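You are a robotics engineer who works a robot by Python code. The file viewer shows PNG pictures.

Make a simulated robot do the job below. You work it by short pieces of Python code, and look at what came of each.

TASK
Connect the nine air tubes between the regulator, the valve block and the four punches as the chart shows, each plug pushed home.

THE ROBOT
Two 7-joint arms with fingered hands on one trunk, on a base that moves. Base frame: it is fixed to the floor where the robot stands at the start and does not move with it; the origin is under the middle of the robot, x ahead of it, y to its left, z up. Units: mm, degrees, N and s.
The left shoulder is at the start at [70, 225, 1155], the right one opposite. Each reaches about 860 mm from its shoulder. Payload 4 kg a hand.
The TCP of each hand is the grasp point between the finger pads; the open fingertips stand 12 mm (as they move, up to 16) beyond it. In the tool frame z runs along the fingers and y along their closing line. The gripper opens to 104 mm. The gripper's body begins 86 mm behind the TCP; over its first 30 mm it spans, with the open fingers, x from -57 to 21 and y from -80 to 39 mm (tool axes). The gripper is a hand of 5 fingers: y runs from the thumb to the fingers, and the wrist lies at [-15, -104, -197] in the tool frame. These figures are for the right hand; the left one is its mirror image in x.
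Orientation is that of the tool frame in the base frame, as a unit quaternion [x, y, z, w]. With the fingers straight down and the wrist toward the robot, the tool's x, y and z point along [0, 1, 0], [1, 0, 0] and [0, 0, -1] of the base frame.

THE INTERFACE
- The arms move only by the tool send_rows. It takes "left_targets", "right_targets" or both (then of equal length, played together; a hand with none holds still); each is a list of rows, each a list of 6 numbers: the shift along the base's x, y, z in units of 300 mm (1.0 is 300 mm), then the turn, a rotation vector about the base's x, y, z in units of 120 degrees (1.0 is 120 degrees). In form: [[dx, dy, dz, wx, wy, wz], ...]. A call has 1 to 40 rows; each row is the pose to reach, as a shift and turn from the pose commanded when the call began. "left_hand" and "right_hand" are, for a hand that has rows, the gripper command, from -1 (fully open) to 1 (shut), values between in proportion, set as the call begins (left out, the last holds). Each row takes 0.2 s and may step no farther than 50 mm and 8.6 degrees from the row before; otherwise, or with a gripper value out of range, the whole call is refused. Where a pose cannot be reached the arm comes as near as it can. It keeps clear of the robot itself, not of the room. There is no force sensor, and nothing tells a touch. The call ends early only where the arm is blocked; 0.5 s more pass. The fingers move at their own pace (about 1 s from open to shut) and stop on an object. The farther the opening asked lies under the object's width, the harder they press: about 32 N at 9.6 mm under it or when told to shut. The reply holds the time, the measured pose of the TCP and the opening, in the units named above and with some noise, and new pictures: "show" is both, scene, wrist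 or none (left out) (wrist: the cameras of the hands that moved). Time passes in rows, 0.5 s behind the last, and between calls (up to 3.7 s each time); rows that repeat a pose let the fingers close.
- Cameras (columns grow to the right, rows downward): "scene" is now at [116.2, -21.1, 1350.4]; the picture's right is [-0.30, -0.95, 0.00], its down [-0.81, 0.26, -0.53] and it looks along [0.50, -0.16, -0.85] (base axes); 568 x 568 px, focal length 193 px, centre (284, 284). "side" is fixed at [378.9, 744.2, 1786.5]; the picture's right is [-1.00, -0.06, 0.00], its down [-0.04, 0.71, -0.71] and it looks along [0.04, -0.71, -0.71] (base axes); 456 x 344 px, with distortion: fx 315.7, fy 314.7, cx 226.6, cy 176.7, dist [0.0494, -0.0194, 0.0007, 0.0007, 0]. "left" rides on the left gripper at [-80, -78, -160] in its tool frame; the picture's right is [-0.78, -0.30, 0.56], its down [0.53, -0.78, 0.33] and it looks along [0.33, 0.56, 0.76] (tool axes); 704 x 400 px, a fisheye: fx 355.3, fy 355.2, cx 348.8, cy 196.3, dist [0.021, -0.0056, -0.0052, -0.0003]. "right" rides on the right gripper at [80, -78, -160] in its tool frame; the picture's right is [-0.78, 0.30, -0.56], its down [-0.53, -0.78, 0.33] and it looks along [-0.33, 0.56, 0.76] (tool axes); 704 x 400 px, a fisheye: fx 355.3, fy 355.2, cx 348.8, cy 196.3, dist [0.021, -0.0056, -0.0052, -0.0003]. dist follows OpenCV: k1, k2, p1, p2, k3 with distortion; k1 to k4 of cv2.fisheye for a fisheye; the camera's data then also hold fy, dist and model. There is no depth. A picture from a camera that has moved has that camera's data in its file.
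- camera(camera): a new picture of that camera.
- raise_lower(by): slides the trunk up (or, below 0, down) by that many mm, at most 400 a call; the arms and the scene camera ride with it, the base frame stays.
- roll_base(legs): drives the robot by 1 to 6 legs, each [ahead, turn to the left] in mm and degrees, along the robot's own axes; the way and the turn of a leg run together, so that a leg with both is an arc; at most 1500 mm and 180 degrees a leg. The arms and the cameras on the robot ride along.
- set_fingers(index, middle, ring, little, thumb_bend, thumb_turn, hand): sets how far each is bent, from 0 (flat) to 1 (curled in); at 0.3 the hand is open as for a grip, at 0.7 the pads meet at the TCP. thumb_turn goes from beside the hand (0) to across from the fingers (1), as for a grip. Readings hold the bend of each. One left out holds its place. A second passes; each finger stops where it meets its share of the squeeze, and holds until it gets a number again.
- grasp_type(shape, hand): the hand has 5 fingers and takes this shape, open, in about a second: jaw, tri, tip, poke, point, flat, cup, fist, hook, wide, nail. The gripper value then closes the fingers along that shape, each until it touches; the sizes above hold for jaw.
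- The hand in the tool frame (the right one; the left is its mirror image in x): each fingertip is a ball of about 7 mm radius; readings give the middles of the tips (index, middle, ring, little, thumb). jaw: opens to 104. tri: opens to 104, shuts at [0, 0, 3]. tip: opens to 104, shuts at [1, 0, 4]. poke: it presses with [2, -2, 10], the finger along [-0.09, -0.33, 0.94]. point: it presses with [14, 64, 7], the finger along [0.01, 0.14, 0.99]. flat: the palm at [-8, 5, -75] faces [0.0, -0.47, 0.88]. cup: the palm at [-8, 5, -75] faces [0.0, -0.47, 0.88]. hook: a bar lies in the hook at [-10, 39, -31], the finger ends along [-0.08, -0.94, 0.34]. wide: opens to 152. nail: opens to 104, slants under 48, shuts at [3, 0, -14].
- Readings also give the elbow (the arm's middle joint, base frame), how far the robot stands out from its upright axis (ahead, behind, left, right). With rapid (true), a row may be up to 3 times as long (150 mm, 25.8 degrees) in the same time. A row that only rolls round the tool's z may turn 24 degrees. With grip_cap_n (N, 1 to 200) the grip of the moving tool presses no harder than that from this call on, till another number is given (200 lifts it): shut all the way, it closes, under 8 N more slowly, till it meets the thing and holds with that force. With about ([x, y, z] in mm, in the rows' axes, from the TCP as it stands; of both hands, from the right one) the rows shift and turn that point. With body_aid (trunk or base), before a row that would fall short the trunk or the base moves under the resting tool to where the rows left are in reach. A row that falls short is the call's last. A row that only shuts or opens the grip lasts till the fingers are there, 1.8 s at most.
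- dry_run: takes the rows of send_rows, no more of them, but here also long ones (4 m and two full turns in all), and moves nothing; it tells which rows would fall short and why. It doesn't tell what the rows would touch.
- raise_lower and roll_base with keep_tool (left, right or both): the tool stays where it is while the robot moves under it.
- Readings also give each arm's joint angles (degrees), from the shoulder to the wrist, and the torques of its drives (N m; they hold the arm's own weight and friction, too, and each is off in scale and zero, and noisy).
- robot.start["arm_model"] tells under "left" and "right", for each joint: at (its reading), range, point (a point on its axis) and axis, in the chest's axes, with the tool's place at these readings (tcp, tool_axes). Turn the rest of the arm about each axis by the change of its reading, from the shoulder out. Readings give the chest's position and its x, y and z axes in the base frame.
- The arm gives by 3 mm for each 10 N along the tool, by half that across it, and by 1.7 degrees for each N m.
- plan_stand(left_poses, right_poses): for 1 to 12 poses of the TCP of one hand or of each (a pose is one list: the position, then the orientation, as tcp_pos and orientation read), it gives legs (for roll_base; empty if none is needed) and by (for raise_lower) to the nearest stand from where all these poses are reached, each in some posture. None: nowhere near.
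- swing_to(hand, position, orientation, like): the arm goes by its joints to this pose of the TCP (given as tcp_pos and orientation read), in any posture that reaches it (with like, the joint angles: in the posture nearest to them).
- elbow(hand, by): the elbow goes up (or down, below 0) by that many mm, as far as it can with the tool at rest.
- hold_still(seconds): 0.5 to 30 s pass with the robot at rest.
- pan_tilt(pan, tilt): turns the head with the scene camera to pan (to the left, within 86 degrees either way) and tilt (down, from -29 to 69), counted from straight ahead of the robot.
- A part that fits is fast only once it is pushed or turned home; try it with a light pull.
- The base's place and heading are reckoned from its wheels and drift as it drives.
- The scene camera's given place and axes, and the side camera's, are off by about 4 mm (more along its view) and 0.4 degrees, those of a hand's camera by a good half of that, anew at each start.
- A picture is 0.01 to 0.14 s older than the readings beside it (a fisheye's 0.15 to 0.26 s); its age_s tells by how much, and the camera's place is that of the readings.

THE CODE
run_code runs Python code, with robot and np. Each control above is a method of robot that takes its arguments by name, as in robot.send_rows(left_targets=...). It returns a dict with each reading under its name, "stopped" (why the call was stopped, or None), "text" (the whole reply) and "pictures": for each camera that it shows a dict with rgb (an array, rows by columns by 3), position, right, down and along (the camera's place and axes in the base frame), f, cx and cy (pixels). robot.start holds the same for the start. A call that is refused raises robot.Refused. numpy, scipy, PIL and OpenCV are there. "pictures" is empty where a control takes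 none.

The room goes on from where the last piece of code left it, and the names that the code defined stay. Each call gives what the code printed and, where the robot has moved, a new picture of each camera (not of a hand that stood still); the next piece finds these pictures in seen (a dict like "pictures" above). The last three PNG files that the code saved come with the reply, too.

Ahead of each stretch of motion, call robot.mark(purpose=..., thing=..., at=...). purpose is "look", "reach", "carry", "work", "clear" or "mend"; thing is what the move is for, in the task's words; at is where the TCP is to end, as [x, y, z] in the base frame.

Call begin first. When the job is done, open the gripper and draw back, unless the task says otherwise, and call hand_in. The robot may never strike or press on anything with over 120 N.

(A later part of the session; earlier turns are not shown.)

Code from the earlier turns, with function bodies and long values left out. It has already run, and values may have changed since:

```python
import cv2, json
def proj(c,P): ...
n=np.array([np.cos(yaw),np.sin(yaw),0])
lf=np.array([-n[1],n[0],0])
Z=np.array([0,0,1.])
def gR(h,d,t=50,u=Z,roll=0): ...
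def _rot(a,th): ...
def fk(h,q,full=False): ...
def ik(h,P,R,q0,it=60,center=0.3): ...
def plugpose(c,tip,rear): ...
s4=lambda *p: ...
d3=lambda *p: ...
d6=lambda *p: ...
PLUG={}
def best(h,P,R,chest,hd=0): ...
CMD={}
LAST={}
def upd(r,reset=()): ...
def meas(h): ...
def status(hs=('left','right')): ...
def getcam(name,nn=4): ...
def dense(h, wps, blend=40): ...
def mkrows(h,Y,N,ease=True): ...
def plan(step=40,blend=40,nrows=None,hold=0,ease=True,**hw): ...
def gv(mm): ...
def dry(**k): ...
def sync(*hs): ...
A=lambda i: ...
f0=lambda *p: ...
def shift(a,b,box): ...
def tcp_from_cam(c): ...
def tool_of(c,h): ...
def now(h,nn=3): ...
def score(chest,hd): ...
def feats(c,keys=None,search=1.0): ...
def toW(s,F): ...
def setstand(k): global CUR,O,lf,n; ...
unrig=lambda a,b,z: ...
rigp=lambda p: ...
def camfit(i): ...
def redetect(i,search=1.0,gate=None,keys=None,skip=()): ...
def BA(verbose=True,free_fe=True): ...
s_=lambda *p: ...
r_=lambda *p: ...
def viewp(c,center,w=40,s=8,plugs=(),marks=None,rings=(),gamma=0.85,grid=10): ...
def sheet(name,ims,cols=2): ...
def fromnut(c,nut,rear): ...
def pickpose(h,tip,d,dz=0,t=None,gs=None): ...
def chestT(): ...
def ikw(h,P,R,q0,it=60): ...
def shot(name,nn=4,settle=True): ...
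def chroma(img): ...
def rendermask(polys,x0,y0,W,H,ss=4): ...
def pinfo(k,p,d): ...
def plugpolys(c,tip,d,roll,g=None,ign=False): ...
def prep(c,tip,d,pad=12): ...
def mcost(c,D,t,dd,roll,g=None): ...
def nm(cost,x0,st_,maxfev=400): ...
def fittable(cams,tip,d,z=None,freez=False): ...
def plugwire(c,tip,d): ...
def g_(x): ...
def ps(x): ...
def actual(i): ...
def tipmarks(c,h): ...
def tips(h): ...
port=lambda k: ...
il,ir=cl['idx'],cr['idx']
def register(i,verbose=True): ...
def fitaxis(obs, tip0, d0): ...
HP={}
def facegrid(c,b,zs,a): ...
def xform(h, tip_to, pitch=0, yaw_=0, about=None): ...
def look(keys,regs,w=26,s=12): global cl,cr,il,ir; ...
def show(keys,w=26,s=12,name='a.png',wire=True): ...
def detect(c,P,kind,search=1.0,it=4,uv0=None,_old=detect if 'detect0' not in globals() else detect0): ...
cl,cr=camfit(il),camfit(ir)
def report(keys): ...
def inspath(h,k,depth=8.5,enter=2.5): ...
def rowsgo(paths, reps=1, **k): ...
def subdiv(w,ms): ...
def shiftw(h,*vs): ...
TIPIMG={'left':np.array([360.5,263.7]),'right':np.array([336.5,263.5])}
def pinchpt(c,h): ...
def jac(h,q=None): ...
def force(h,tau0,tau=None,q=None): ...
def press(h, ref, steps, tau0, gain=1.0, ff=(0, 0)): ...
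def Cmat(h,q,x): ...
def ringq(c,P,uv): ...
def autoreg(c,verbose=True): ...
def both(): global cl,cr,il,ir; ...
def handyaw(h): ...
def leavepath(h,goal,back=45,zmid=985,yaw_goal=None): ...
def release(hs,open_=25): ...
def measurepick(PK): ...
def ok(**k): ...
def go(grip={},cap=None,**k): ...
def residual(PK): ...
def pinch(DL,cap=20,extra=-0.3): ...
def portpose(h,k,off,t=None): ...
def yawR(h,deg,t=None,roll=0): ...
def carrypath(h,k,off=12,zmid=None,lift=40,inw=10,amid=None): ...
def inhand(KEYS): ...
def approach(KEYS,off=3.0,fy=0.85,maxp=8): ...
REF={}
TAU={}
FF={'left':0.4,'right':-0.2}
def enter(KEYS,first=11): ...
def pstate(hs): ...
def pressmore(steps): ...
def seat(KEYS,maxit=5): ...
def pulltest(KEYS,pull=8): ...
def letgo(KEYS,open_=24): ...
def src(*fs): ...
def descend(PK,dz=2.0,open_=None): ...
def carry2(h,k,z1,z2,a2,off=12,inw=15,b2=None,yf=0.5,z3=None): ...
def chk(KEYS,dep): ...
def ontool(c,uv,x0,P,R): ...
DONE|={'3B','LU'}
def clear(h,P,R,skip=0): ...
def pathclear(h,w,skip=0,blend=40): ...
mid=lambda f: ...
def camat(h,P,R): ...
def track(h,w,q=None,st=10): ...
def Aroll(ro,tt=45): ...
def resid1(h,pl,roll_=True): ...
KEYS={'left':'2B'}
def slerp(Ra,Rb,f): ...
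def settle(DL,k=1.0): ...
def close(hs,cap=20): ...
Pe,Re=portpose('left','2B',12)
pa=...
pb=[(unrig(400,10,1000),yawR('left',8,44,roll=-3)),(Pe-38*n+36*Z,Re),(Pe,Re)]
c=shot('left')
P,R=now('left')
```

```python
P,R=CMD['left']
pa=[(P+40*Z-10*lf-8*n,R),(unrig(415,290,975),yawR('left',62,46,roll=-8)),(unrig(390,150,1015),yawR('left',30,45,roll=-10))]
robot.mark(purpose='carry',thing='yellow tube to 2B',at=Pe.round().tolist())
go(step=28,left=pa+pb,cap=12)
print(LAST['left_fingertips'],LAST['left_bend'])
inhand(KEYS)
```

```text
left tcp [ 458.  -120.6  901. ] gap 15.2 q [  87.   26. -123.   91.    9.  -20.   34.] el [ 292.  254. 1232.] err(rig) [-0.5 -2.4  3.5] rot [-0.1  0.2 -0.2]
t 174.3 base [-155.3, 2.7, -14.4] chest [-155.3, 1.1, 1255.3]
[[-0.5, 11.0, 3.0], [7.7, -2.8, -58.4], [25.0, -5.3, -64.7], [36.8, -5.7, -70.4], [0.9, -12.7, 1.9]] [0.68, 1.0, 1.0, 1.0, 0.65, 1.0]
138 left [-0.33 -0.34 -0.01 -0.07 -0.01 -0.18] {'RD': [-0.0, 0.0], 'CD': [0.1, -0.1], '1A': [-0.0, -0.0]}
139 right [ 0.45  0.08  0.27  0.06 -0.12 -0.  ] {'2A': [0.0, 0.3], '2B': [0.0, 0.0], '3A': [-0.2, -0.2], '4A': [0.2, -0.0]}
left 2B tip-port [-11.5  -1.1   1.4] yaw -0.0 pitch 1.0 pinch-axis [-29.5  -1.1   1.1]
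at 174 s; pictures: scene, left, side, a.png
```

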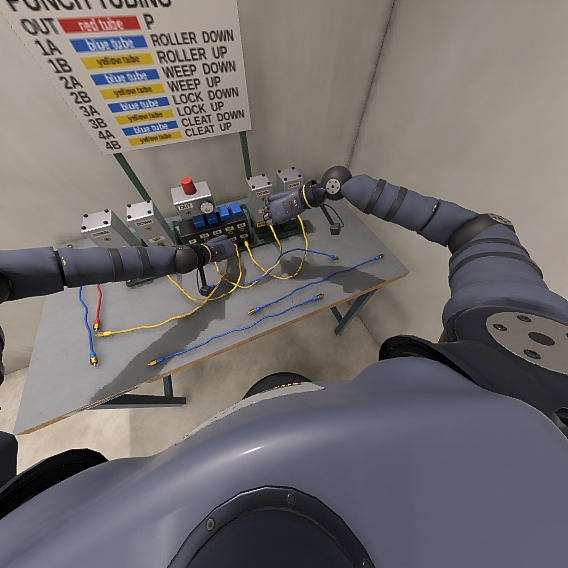

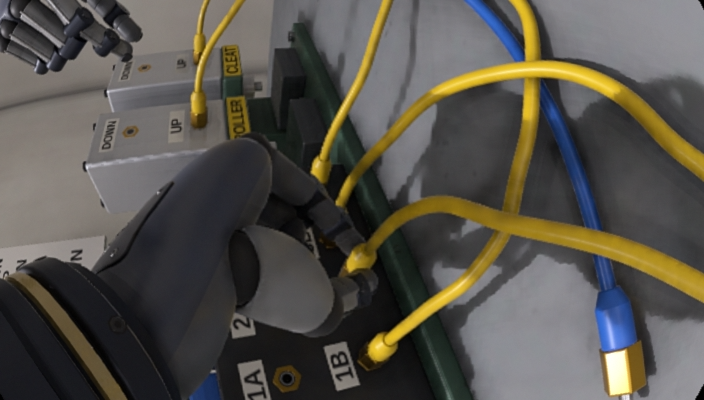

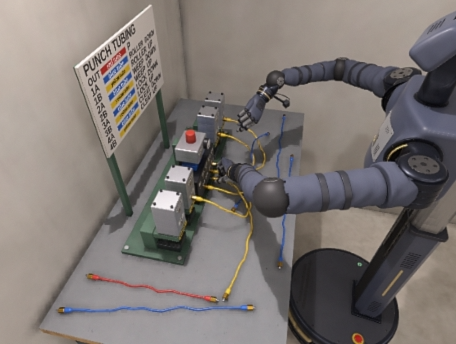

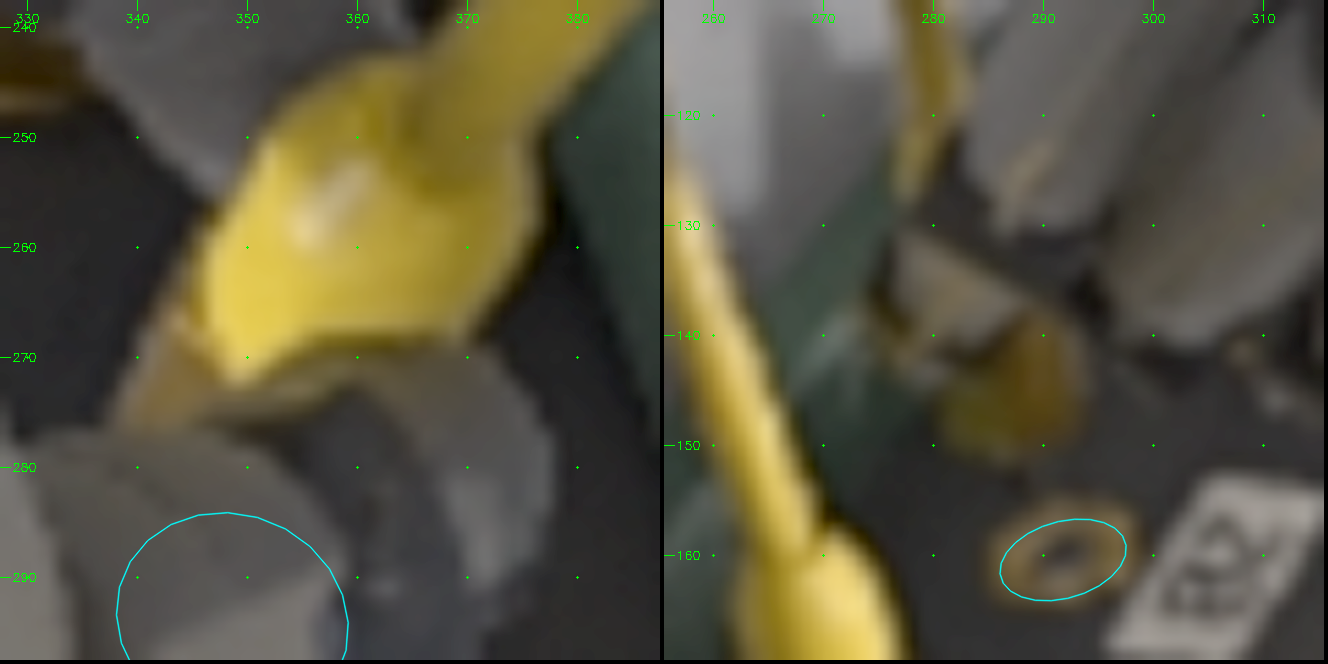

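```python
HP['left']=fitaxis([(cl,45,(369,248.7),.8),(cl,24.7,(356.7,264.5),.9),(cl,8.5,(347.5,276.5),1.5),(cr,8.5,(287.7,146.3),.7),(cr,45,(279,122),2)],*HP['left'])
report(KEYS); t,d=HP['left']
sheet('a.png',[viewp(cl,t-24*d,30,11,[HP['left']],rings=[port('2B')],gamma=.65),viewp(cr,t-10*d,20,16,[HP['left']],rings=[port('2B')],gamma=.45),viewp(cr,t-10*d,20,16,gamma=.4)],3)
P,R=actual(il); ft=np.array(LAST['left_fingertips'])
for f in ft[[0,4]]: x=P+R@f-t; print(f,'s',round(-x@d,1),'y',round(x@R[:,1],1),'up',round(-x@np.cross(d,R[:,1]),1))
```

```text
res [-0.1 -0.3  0.6  0.   1.1 -0.7  1.6  1.2  0.9 -1.6]
left 2B tip-port [-14.1  -3.9   3.8] yaw -4.4 pitch 4.1 pinch-axis [-32.   -2.5   2.5]
[-0.5 11.   3. ] s 27.1 y 9.0 up -1.8
[  0.9 -12.7   1.9] s 28.4 y -14.7 up -0.1
at 174 s; pictures: a.png
```

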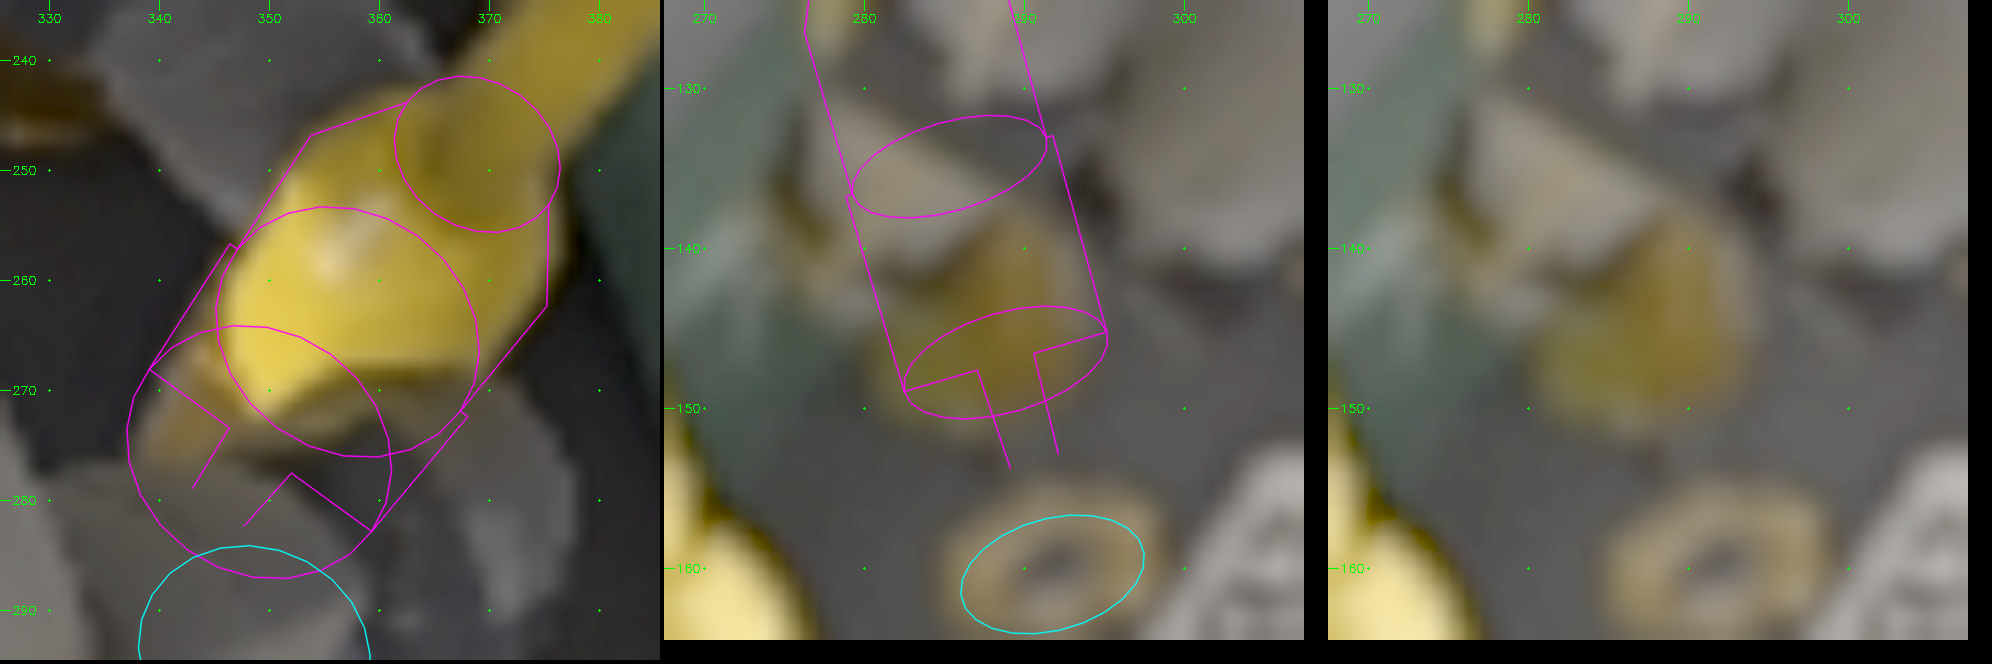

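```python
seated=lambda k:(port(k)+8.5*n,n)
sheet('a.png',[viewp(cl,port('1B')-12*n,36,9,[seated('1B')],gamma=.65),viewp(cl,port('1A'),24,13,rings=[port('1A')],gamma=.6),viewp(cl,port('4B')-30*n,36,9,[seated('4B'),seated('3B')],gamma=.6),viewp(cr,port('3B')-20*n,36,9,[seated('4B'),seated('3B')],gamma=.6)])
```

```text
at 174 s; pictures: a.png
```

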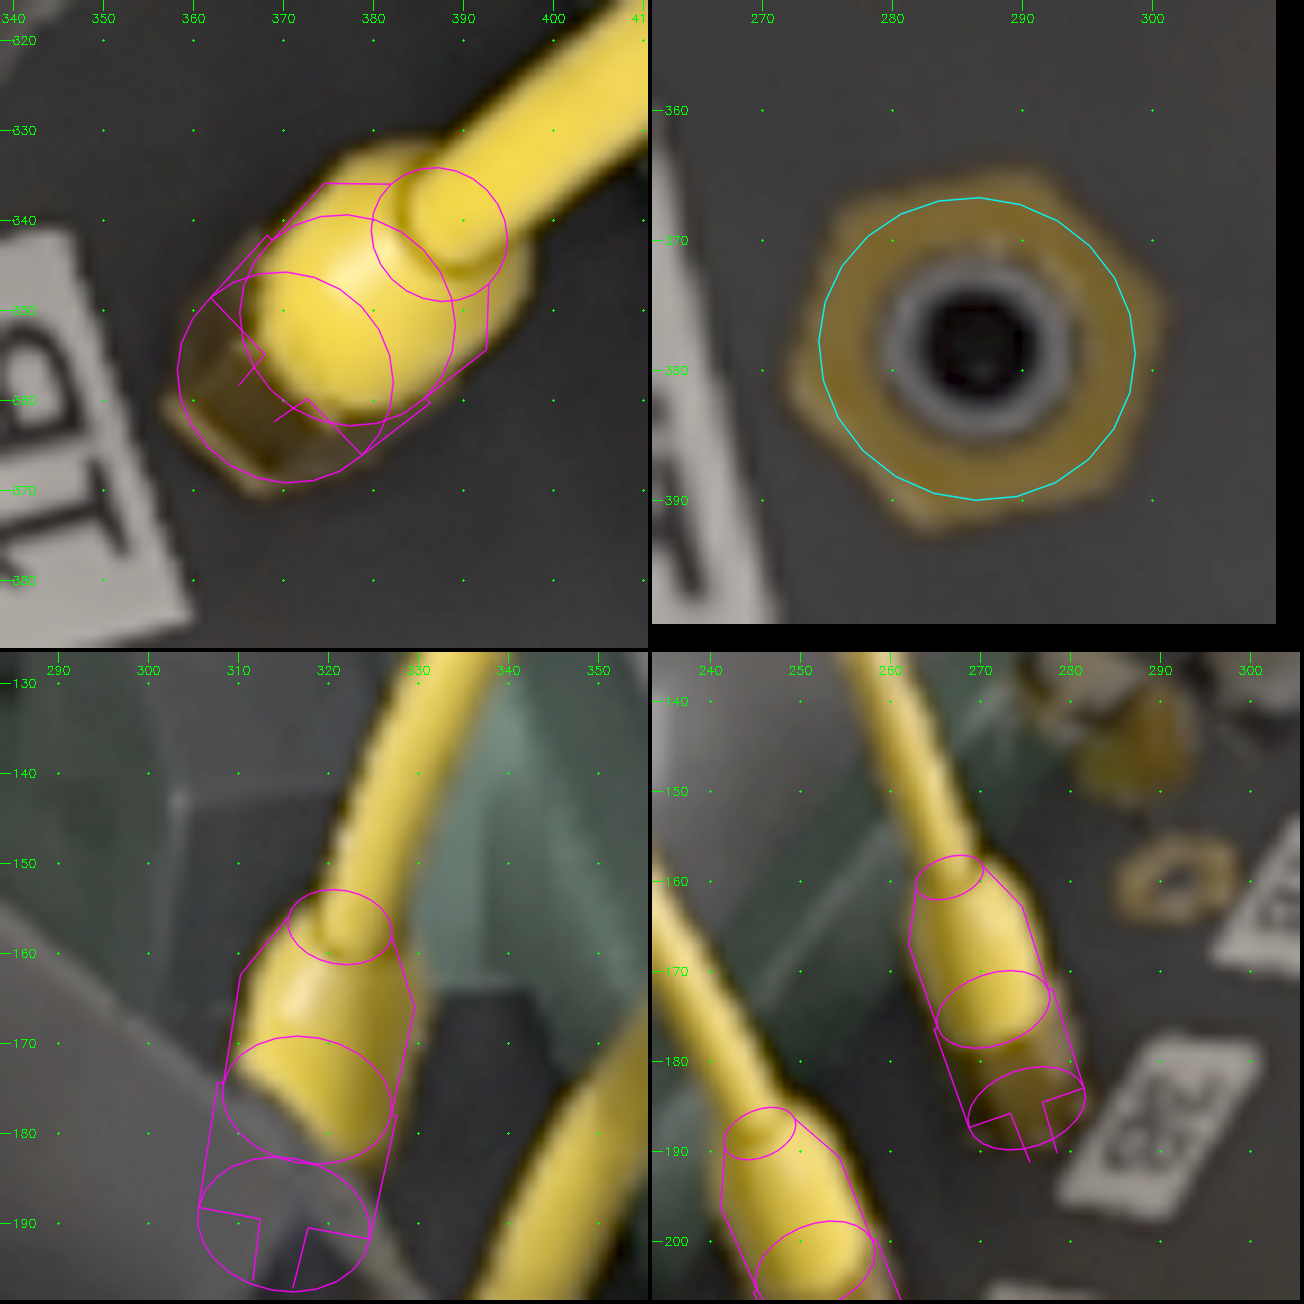

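```python
HP['left']=fitaxis([(cl,45,(368,249.3),1),(cl,24.7,(356.3,265),1.2),(cr,8.5,(287.4,147.3),.45),(cr,45,(280,120),2)],*HP['left'])
report(KEYS)
robot.mark(purpose='work',thing='yellow plug into 2B',at=portpose('left','2B',-8.5)[0].round().tolist())
approach(KEYS,off=3.5,maxp=5); t,d=HP['left']
def show1(h,k,name='a.png',w2=18):
    t,d=HP[h]; c,o=(cl,cr) if h=='left' else (cr,cl)
    sheet(name,[viewp(c,t-24*d,30,10,[HP[h]],rings=[port(k)],gamma=.65),viewp(o,t-12*d,w2,600//(2*w2),[HP[h]],rings=[port(k)],gamma=.5),viewp(o,t-12*d,w2,600//(2*w2),gamma=.5)],3)
show1('left','2B')
```

```text
res [-0.3  0.   1.2 -0.6  0.6  0.3  0.8 -0.5]
left 2B tip-port [-13.8  -4.6   2. ] yaw -5.6 pitch 0.8 pinch-axis [-31.7  -2.9   1.7]
left tcp [ 469.5 -117.6  898.2] gap 15.6 q [  88.   25. -123.   90.   10.  -23.   37.] el [ 293.  243. 1231.] err(rig) [0.3 0.2 2.2] rot [ 0.1 -0.1 -0.1]
t 175.6 base [-155.3, 2.7, -14.4] chest [-155.5, 1.1, 1255.0]
140 left [-0.7   0.07 -1.14 -0.09  0.15 -0.22] {'RD': [0.0, 0.1], 'CD': [0.0, -0.2], '1A': [-0.1, 0.0]}
141 right [ 0.42  0.16  0.1   0.07 -0.16 -0.03] {'2A': [0.2, 0.0], '3A': [-0.1, 0.1], '4A': [0.0, -0.1]}
left 2B tip-port [-3.5  0.   0. ] yaw -0.8 pitch 0.0 pinch-axis [-21.5   0.3  -0. ]
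at 176 s; pictures: scene, left, side, a.png
```

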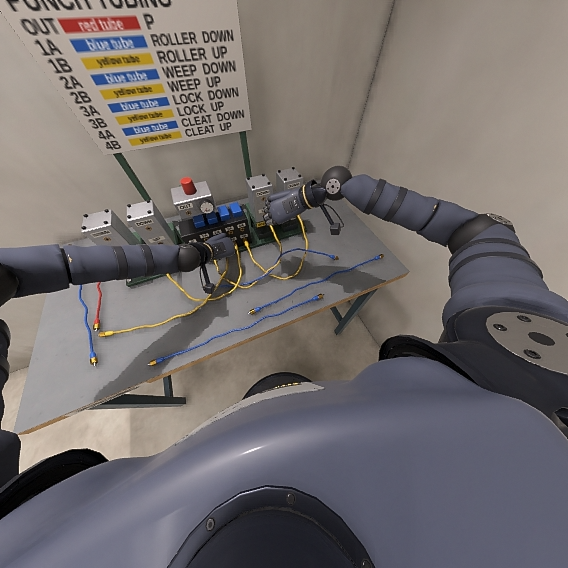

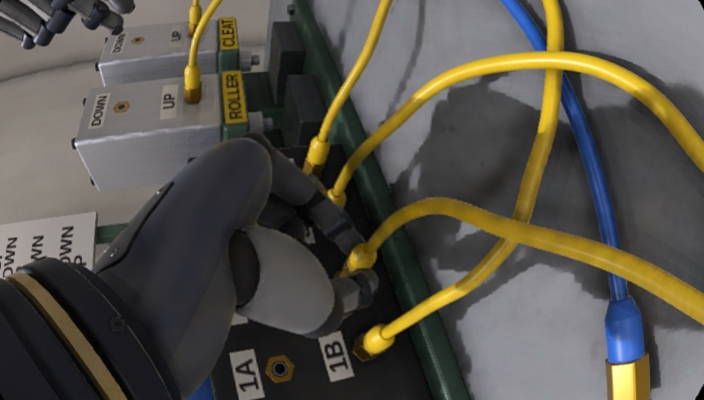

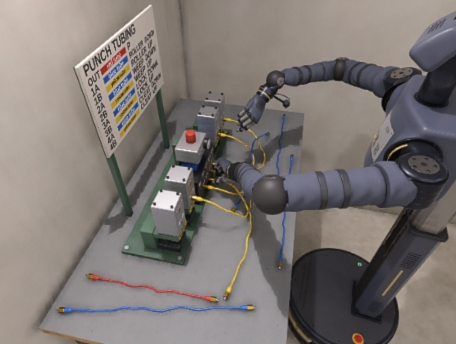

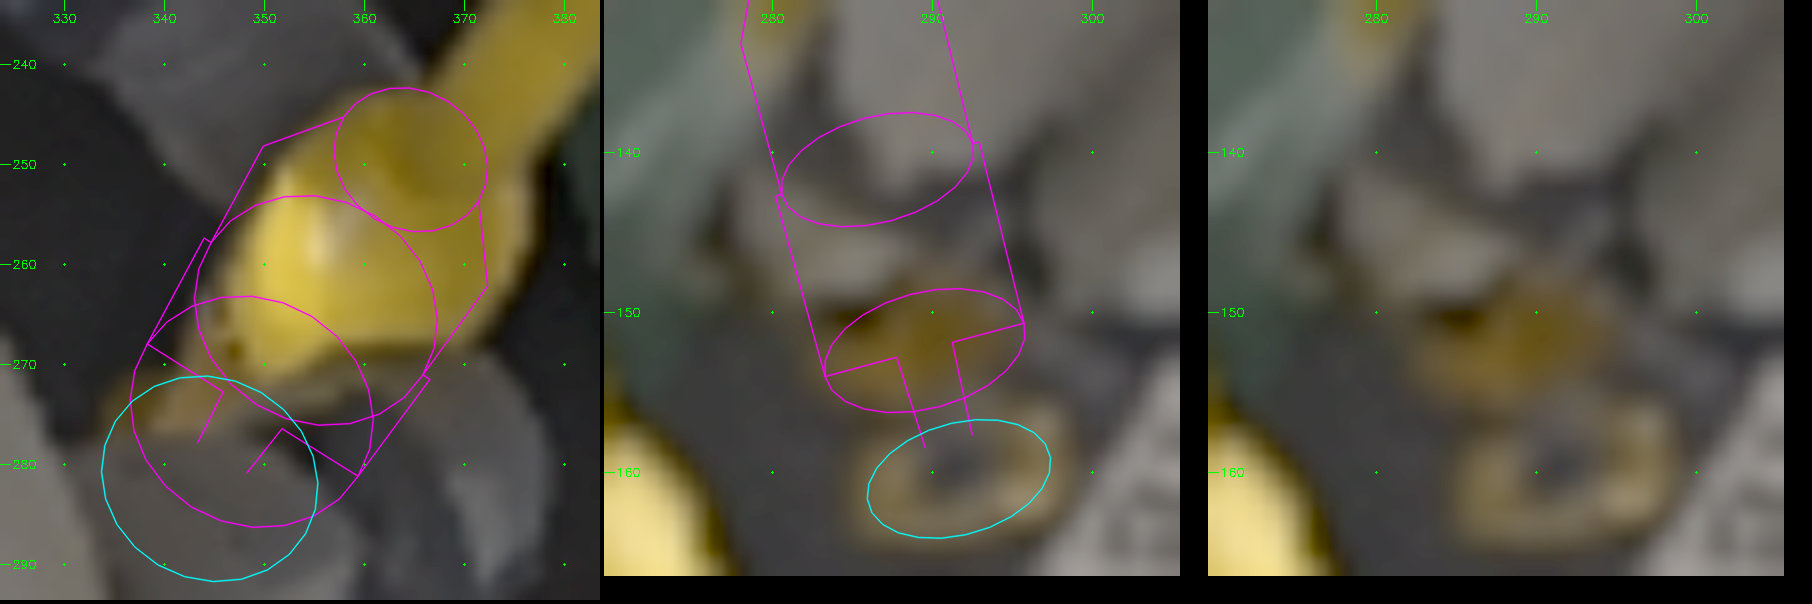

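```python
def enter(KEYS,first=11,cap=16):
    C={'left':cl,'right':cr}; w={}
    for h,k in KEYS.items():
        t,d=HP[h]; P,R=CMD[h]; s=float(np.clip((t-pinchpt(C[h],h))@d,24,34)); g=t-s*d; p=port(k); TAU[h]=np.array(LAST[h+'_joint torques'])
        REF[h]=meas(h)[0]+(p-s*n-g); lag=first-4.5
        pts_=[p-2*n-s*d,p+0.5*n-s*d,p+2.5*n-s*d,p+(5-s)*n,p+(8-s)*n+FF[h]*3*lf,p+(first-s)*n+FF[h]*lag*lf]
        w[h]=[(P+x-g,R) for x in pts_]; print(h,'s',round(s,1))
    rowsgo(w,grip_cap_n=cap); pstate(KEYS)
HP['left']=fitaxis([(cl,45,(368.3,249.3),1),(cl,24.7,(356.7,264.8),1.2),(cr,8.5,(289.1,152.4),.45),(cr,0,(290.7,157.7),.6),(cr,45,(282,125),2)],*HP['left']); report(KEYS)
enter(KEYS,first=9.5)
HP['left']=(port('2B')+3.3*n,n); both(); show1('left','2B')
```

```text
res [-0.2  0.2  0.4 -0.3  0.  -0.4  0.2  0.5 -0.2  0.4]
left 2B tip-port [-3.6  0.  -0.3] yaw -1.3 pitch 1.9 pinch-axis [-21.6   0.5  -0.9]
left s 28.0
left tcp [ 475.7 -120.5  901.1] gap 12.6 q [  88.   24. -124.   87.   12.  -21.   37.] el [ 295.  240. 1234.] err(rig) [-6.2 -3.1  3.9] rot [-0.1  0.2 -0.4]
t 177.1 base [-155.4, 2.7, -14.4] chest [-158.1, 1.0, 1255.3]
  left cmd [ 9.2  1.8 -2.2] meas [ 3.  -1.2  1.7] F [10.8 -0.2 -2.7] gap 12.6 [ -0.9  10.9   3.3  -1.4 -11.2   2.1]
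142 left [ 0.32  0.15 -0.23  0.01 -0.09 -0.13] {'RD': [0.1, -0.0], 'CD': [-0.0, -0.0], '1A': [-0.0, 0.1]}
143 right [ 0.1  -0.68  0.16 -0.16  0.01  0.01] {'2A': [-0.1, 0.1], '2B': [-0.0, -0.0], '3A': [0.0, 0.0], '4A': [0.1, -0.1]}
at 177 s; pictures: scene, left, side, a.png
```

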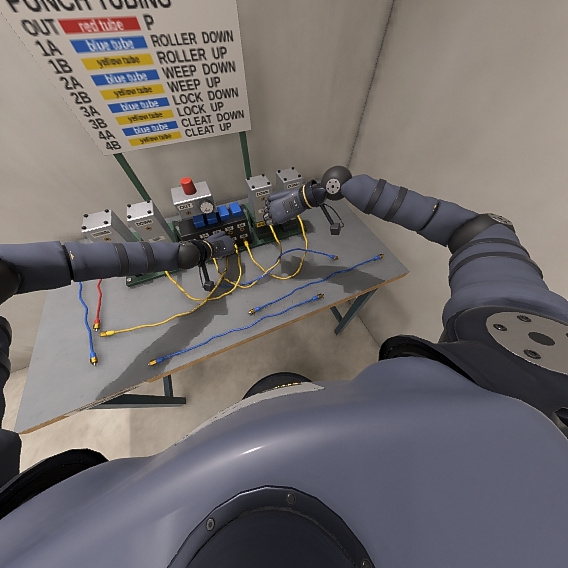

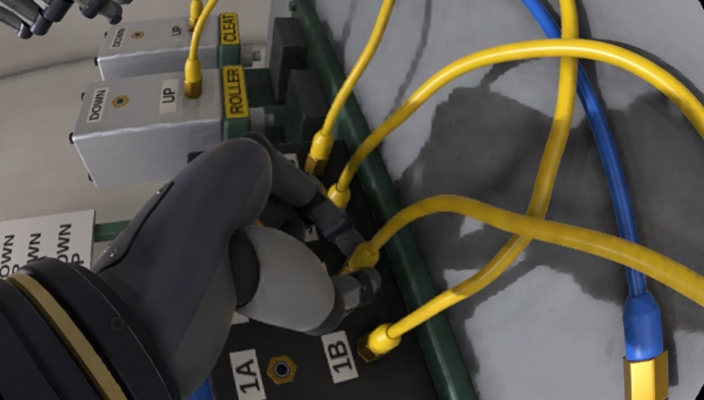

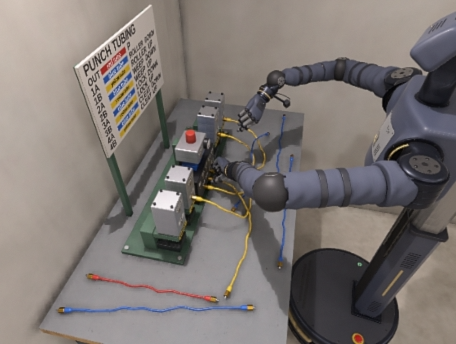

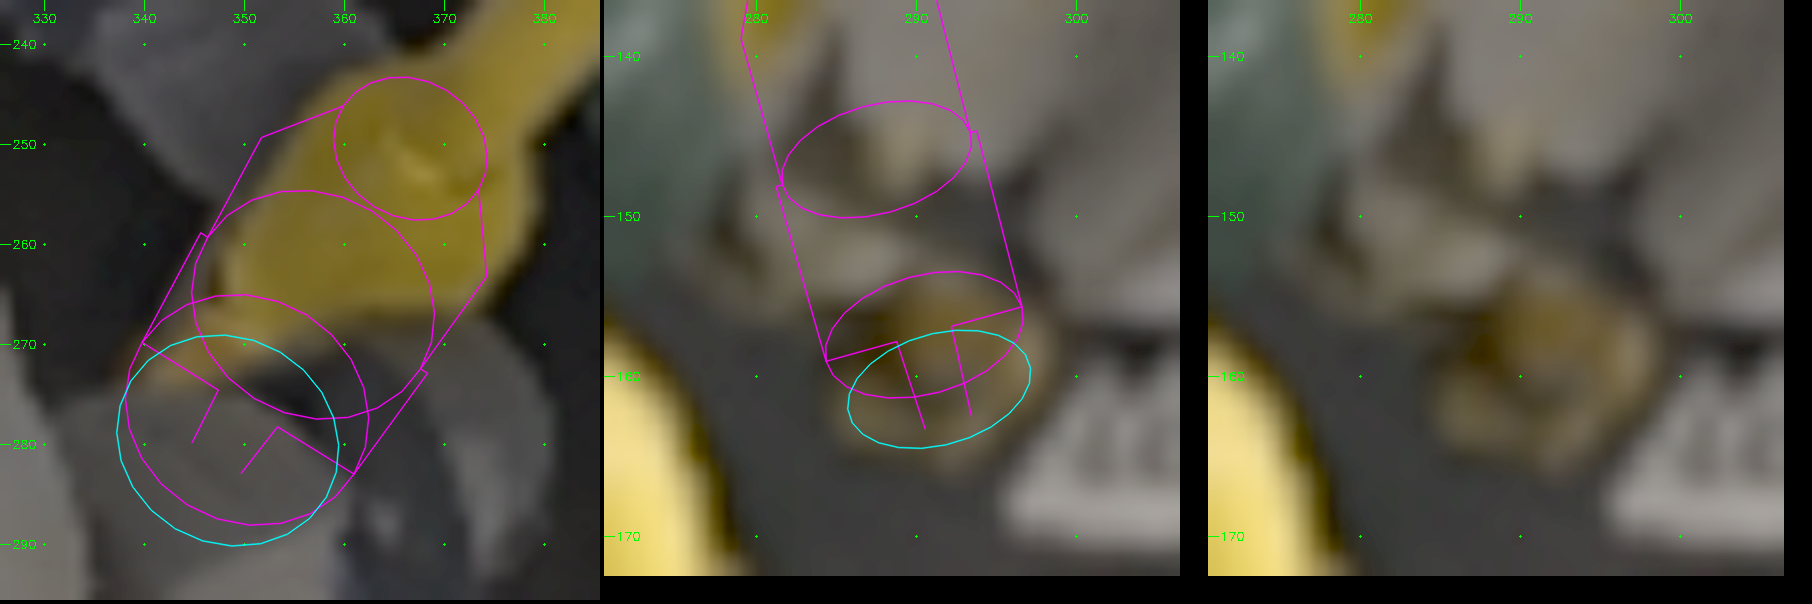

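```python
REF['left']=REF['left']+2.2*Z-0.5*n
pressmore({'left':5}); pressmore({'left':4})
HP['left']=seated('2B'); DONE.add('2B'); both(); show1('left','2B')
```

```text
left cmd [14.7  4.  -4. ] meas [ 4.8 -2.1 -0.3] F [15.9  1.2 -1.5] gap 12.6 [ -0.9  10.9   3.3  -1.2 -12.3   1.2]
  left cmd [18.7  6.7 -3.7] meas [ 9.  -0.7  0.6] F [14.6  5.3 -1.6] gap 12.5 [ -0.9  10.9   3.3  -1.  -11.4   2.2]
144 left [ 1.33 -0.03  0.23  0.05 -0.21  0.01] {'RD': [-0.0, -0.1], 'CD': [0.1, 0.1], '1A': [0.0, 0.0]}
145 right [ 0.32 -0.01  0.11  0.01 -0.08 -0.  ] {'3A': [-0.0, 0.1], '4A': [0.1, -0.1]}
at 178 s; pictures: scene, left, side, a.png
```

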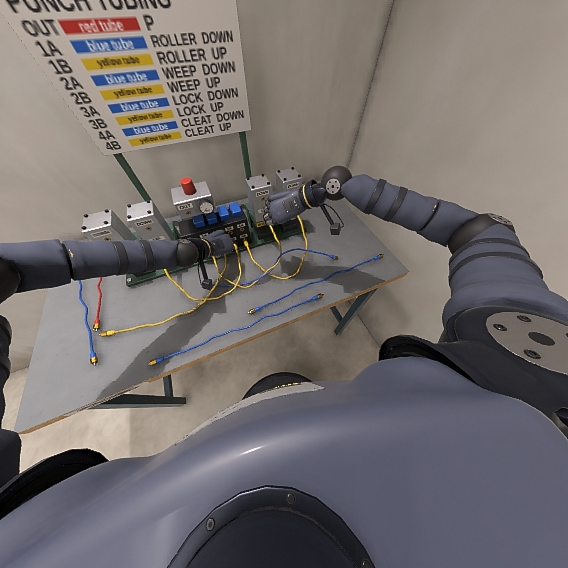

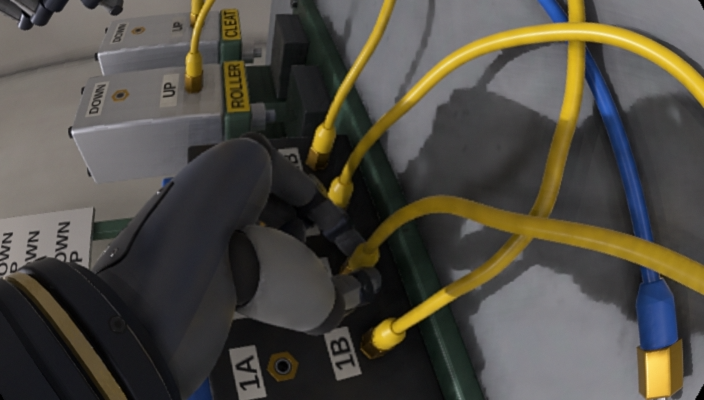

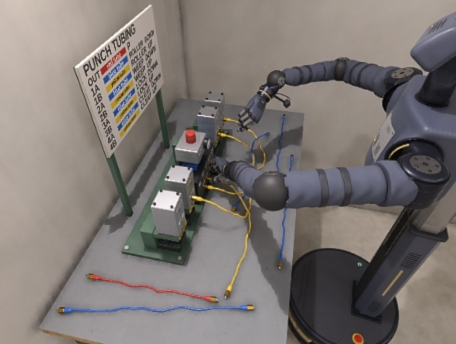

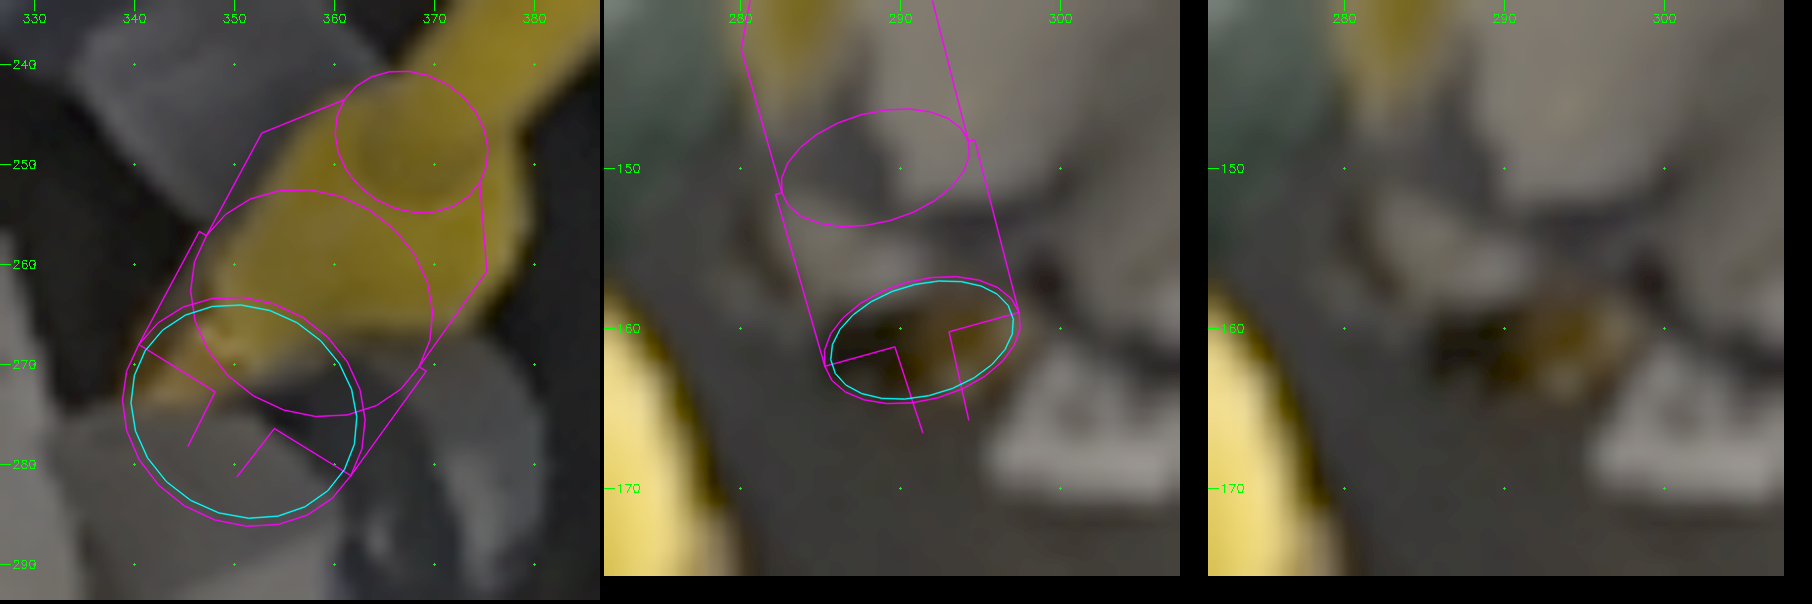

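```python
pressmore({'left':3}); okk=pulltest(KEYS); print(okk)
both(); show1('left','2B'); cs=shot('scene')
sheet('b.png',[viewp(cs,(108,333),22,14,[PLUG['yA']],gamma=.8)])
```

```text
left cmd [21.7  7.9 -4.2] meas [13.6  1.4  2.3] F [17.7  1.8 -6.9] gap 14.5 [-8.7 11.4  2.7 -4.4 -9.9  2. ]
left tcp [ 480.3 -120.   904.9] gap 11.0 q [  88.   24. -123.   88.   12.  -22.   36.] el [ 296.  243. 1235.] err(rig) [7.5 0.9 3.3] rot [ 0.  -0.3  0. ]
t 180.7 base [-155.2, 2.7, -14.4] chest [-155.1, 1.5, 1253.2]
  left cmd [ 0.5 -1.   0. ] meas [ 8.  -0.   3.3] F [-4.6 -1.7 -1.6] gap 11.0 [ -5.1  11.2   2.4  -0.9 -11.2   2.2]
True
146 left [-0.12 -0.92  0.63 -0.07 -0.12 -0.26] {'RD': [0.1, 0.0], 'CD': [0.0, -0.0], '1A': [-0.1, -0.0]}
147 right [-0.04  0.49 -0.41  0.04 -0.01  0.01] {'2A': [0.1, -0.4], '3A': [0.1, 0.0], '4A': [-0.2, 0.3]}
at 181 s; pictures: scene, right, side, a.png, b.png
```

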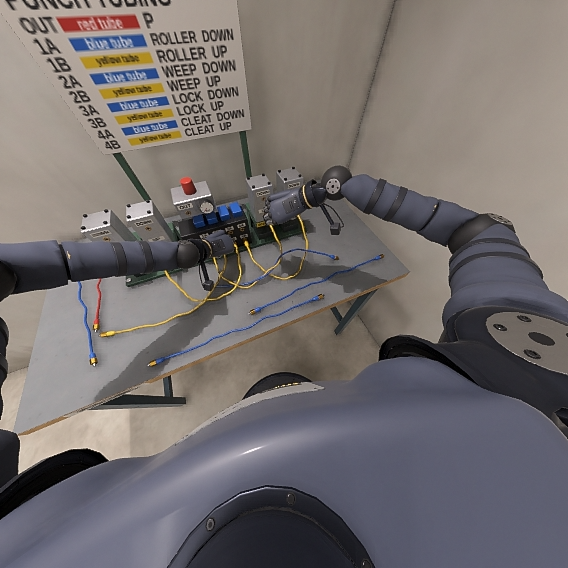

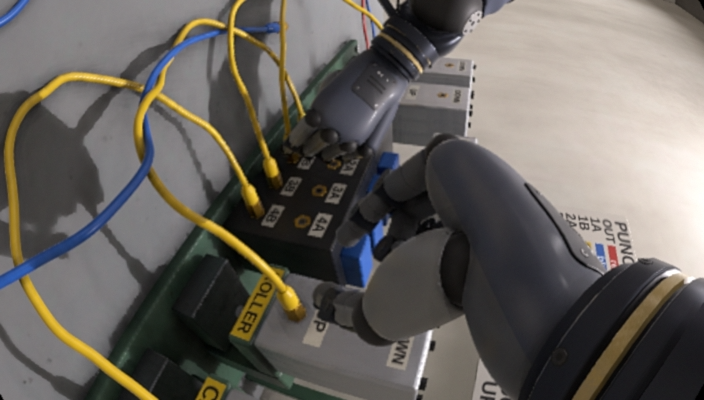

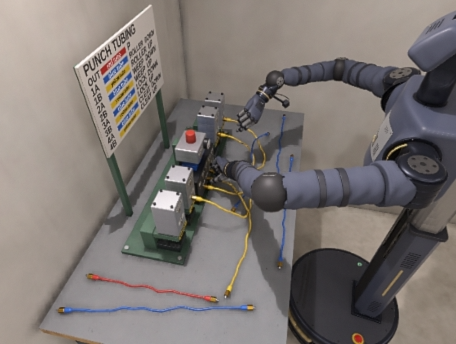

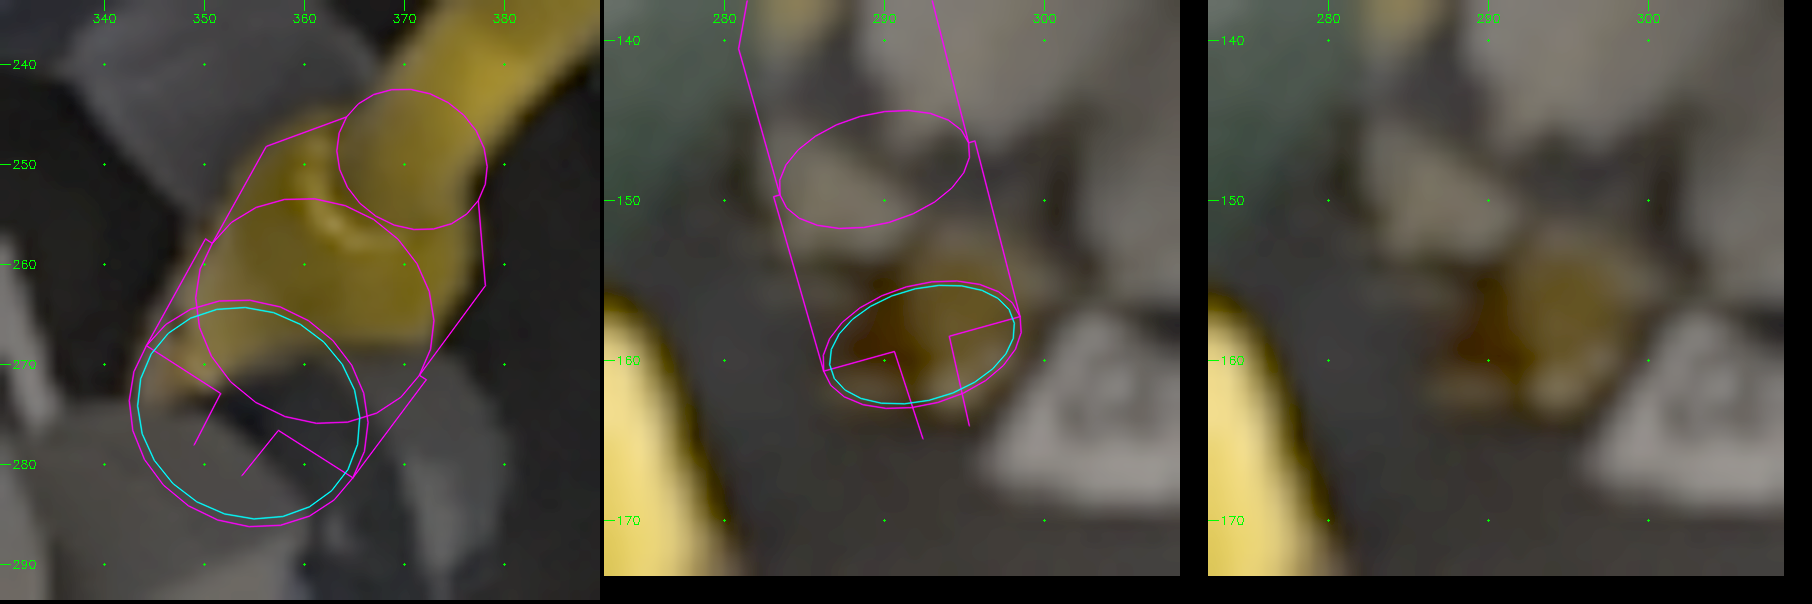

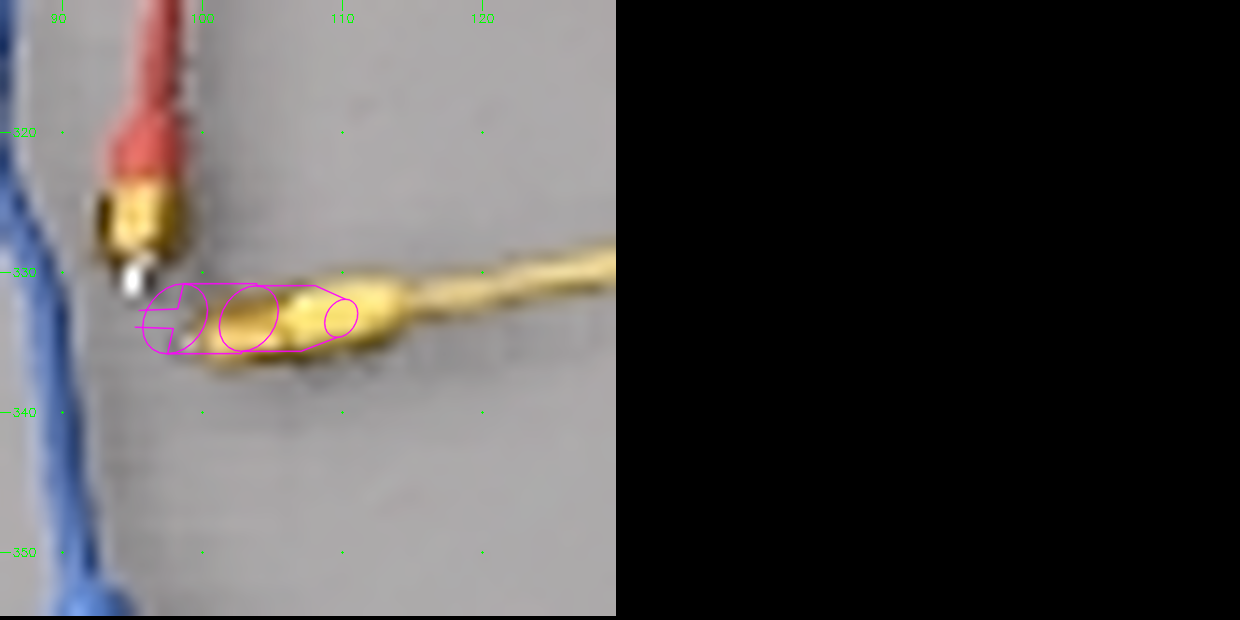

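```python
c2=autoreg(shot('right',10))
def lan(c,ctr,w,s,g=.55):
    u,v=proj(c,ctr)[0]; M=np.array([[s,0,(w-u)*s],[0,s,(w-v)*s]]); im=cv2.warpAffine(c['rgb'].astype(np.float32),M,(2*w*s,2*w*s),flags=cv2.INTER_LANCZOS4)
    im=(255*(np.clip(im,0,255)/255)**g).astype(np.uint8); cv2.drawMarker(im,(w*s,w*s),(0,255,255),cv2.MARKER_CROSS,11,1); return im
sheet('a.png',[lan(c2,port('2B'),18,12),lan(c2,port('3B'),18,12),lan(c2,port('4B'),18,12),lan(camfit(145),port('2B'),18,12),lan(camfit(143),port('2B'),18,12),lan(camfit(134),port('1B'),18,12)],3)
```

```text
149 right [-0.05  0.47 -0.41  0.04 -0.01  0.01] {'2A': [0.2, -0.3], '3A': [-0.0, -0.0], '4A': [-0.1, 0.3]}
at 181 s; pictures: a.png
```

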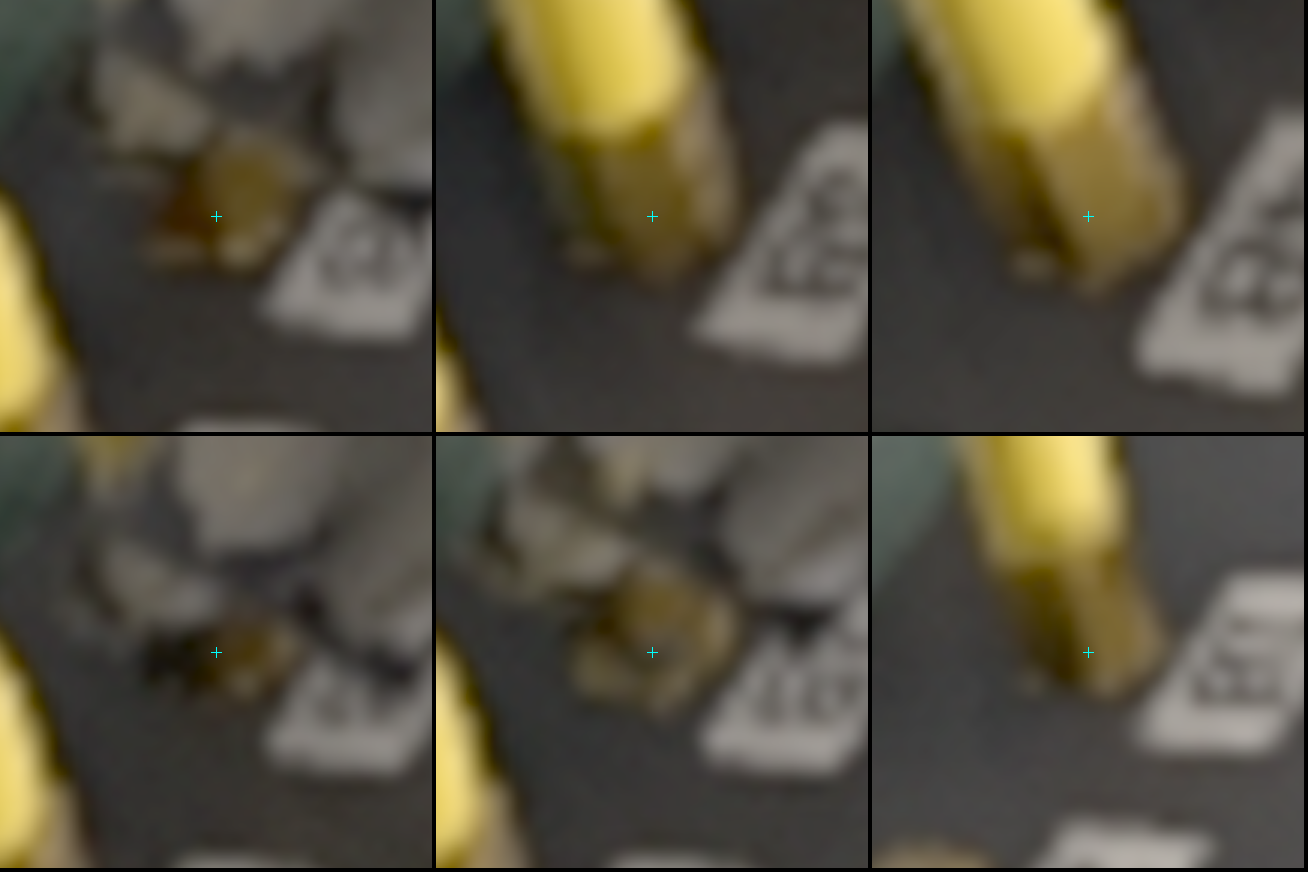

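```python
rowsgo({'left':shiftw('left',(-2,0,-1.2),(-4,0,-2))}); pstate(KEYS)
c3=autoreg(shot('right',8)); cl=autoreg(shot('left'))
sheet('a.png',[lan(c3,port('2B'),18,12),lan(c2,port('2B'),18,12),viewp(cl,TIPIMG['left'],27,8,[seated('2B')],gamma=.6)],3)
```

```text
left tcp [ 468.6 -119.7  903. ] gap 12.1 q [  88.   25. -123.   90.   12.  -23.   36.] el [ 295.  244. 1236.] err(rig) [-0.1 -0.6  3.4] rot [ 0.1 -0.1 -0.1]
t 182.3 base [-155.4, 2.7, -14.4] chest [-157.4, 1.0, 1255.6]
  left cmd [-3.5 -1.  -2. ] meas [-3.6 -1.5  1.4] F [ 3.1 -2.  -2.4] gap 12.1 [ -4.6   9.7   2.8  -4.8 -12.8   3.3]
150 right [-0.16 -0.    0.15  0.06  0.02 -0.05] {'2A': [0.0, 0.3], '3A': [0.1, -0.0], '4A': [-0.1, -0.2]}
151 left [ 1.52 -0.48 -0.41 -0.13 -0.11 -0.14] {'RD': [0.0, -0.1], 'CD': [-0.0, -0.0], '1A': [0.0, 0.1]}
at 182 s; pictures: scene, left, side, a.png
```

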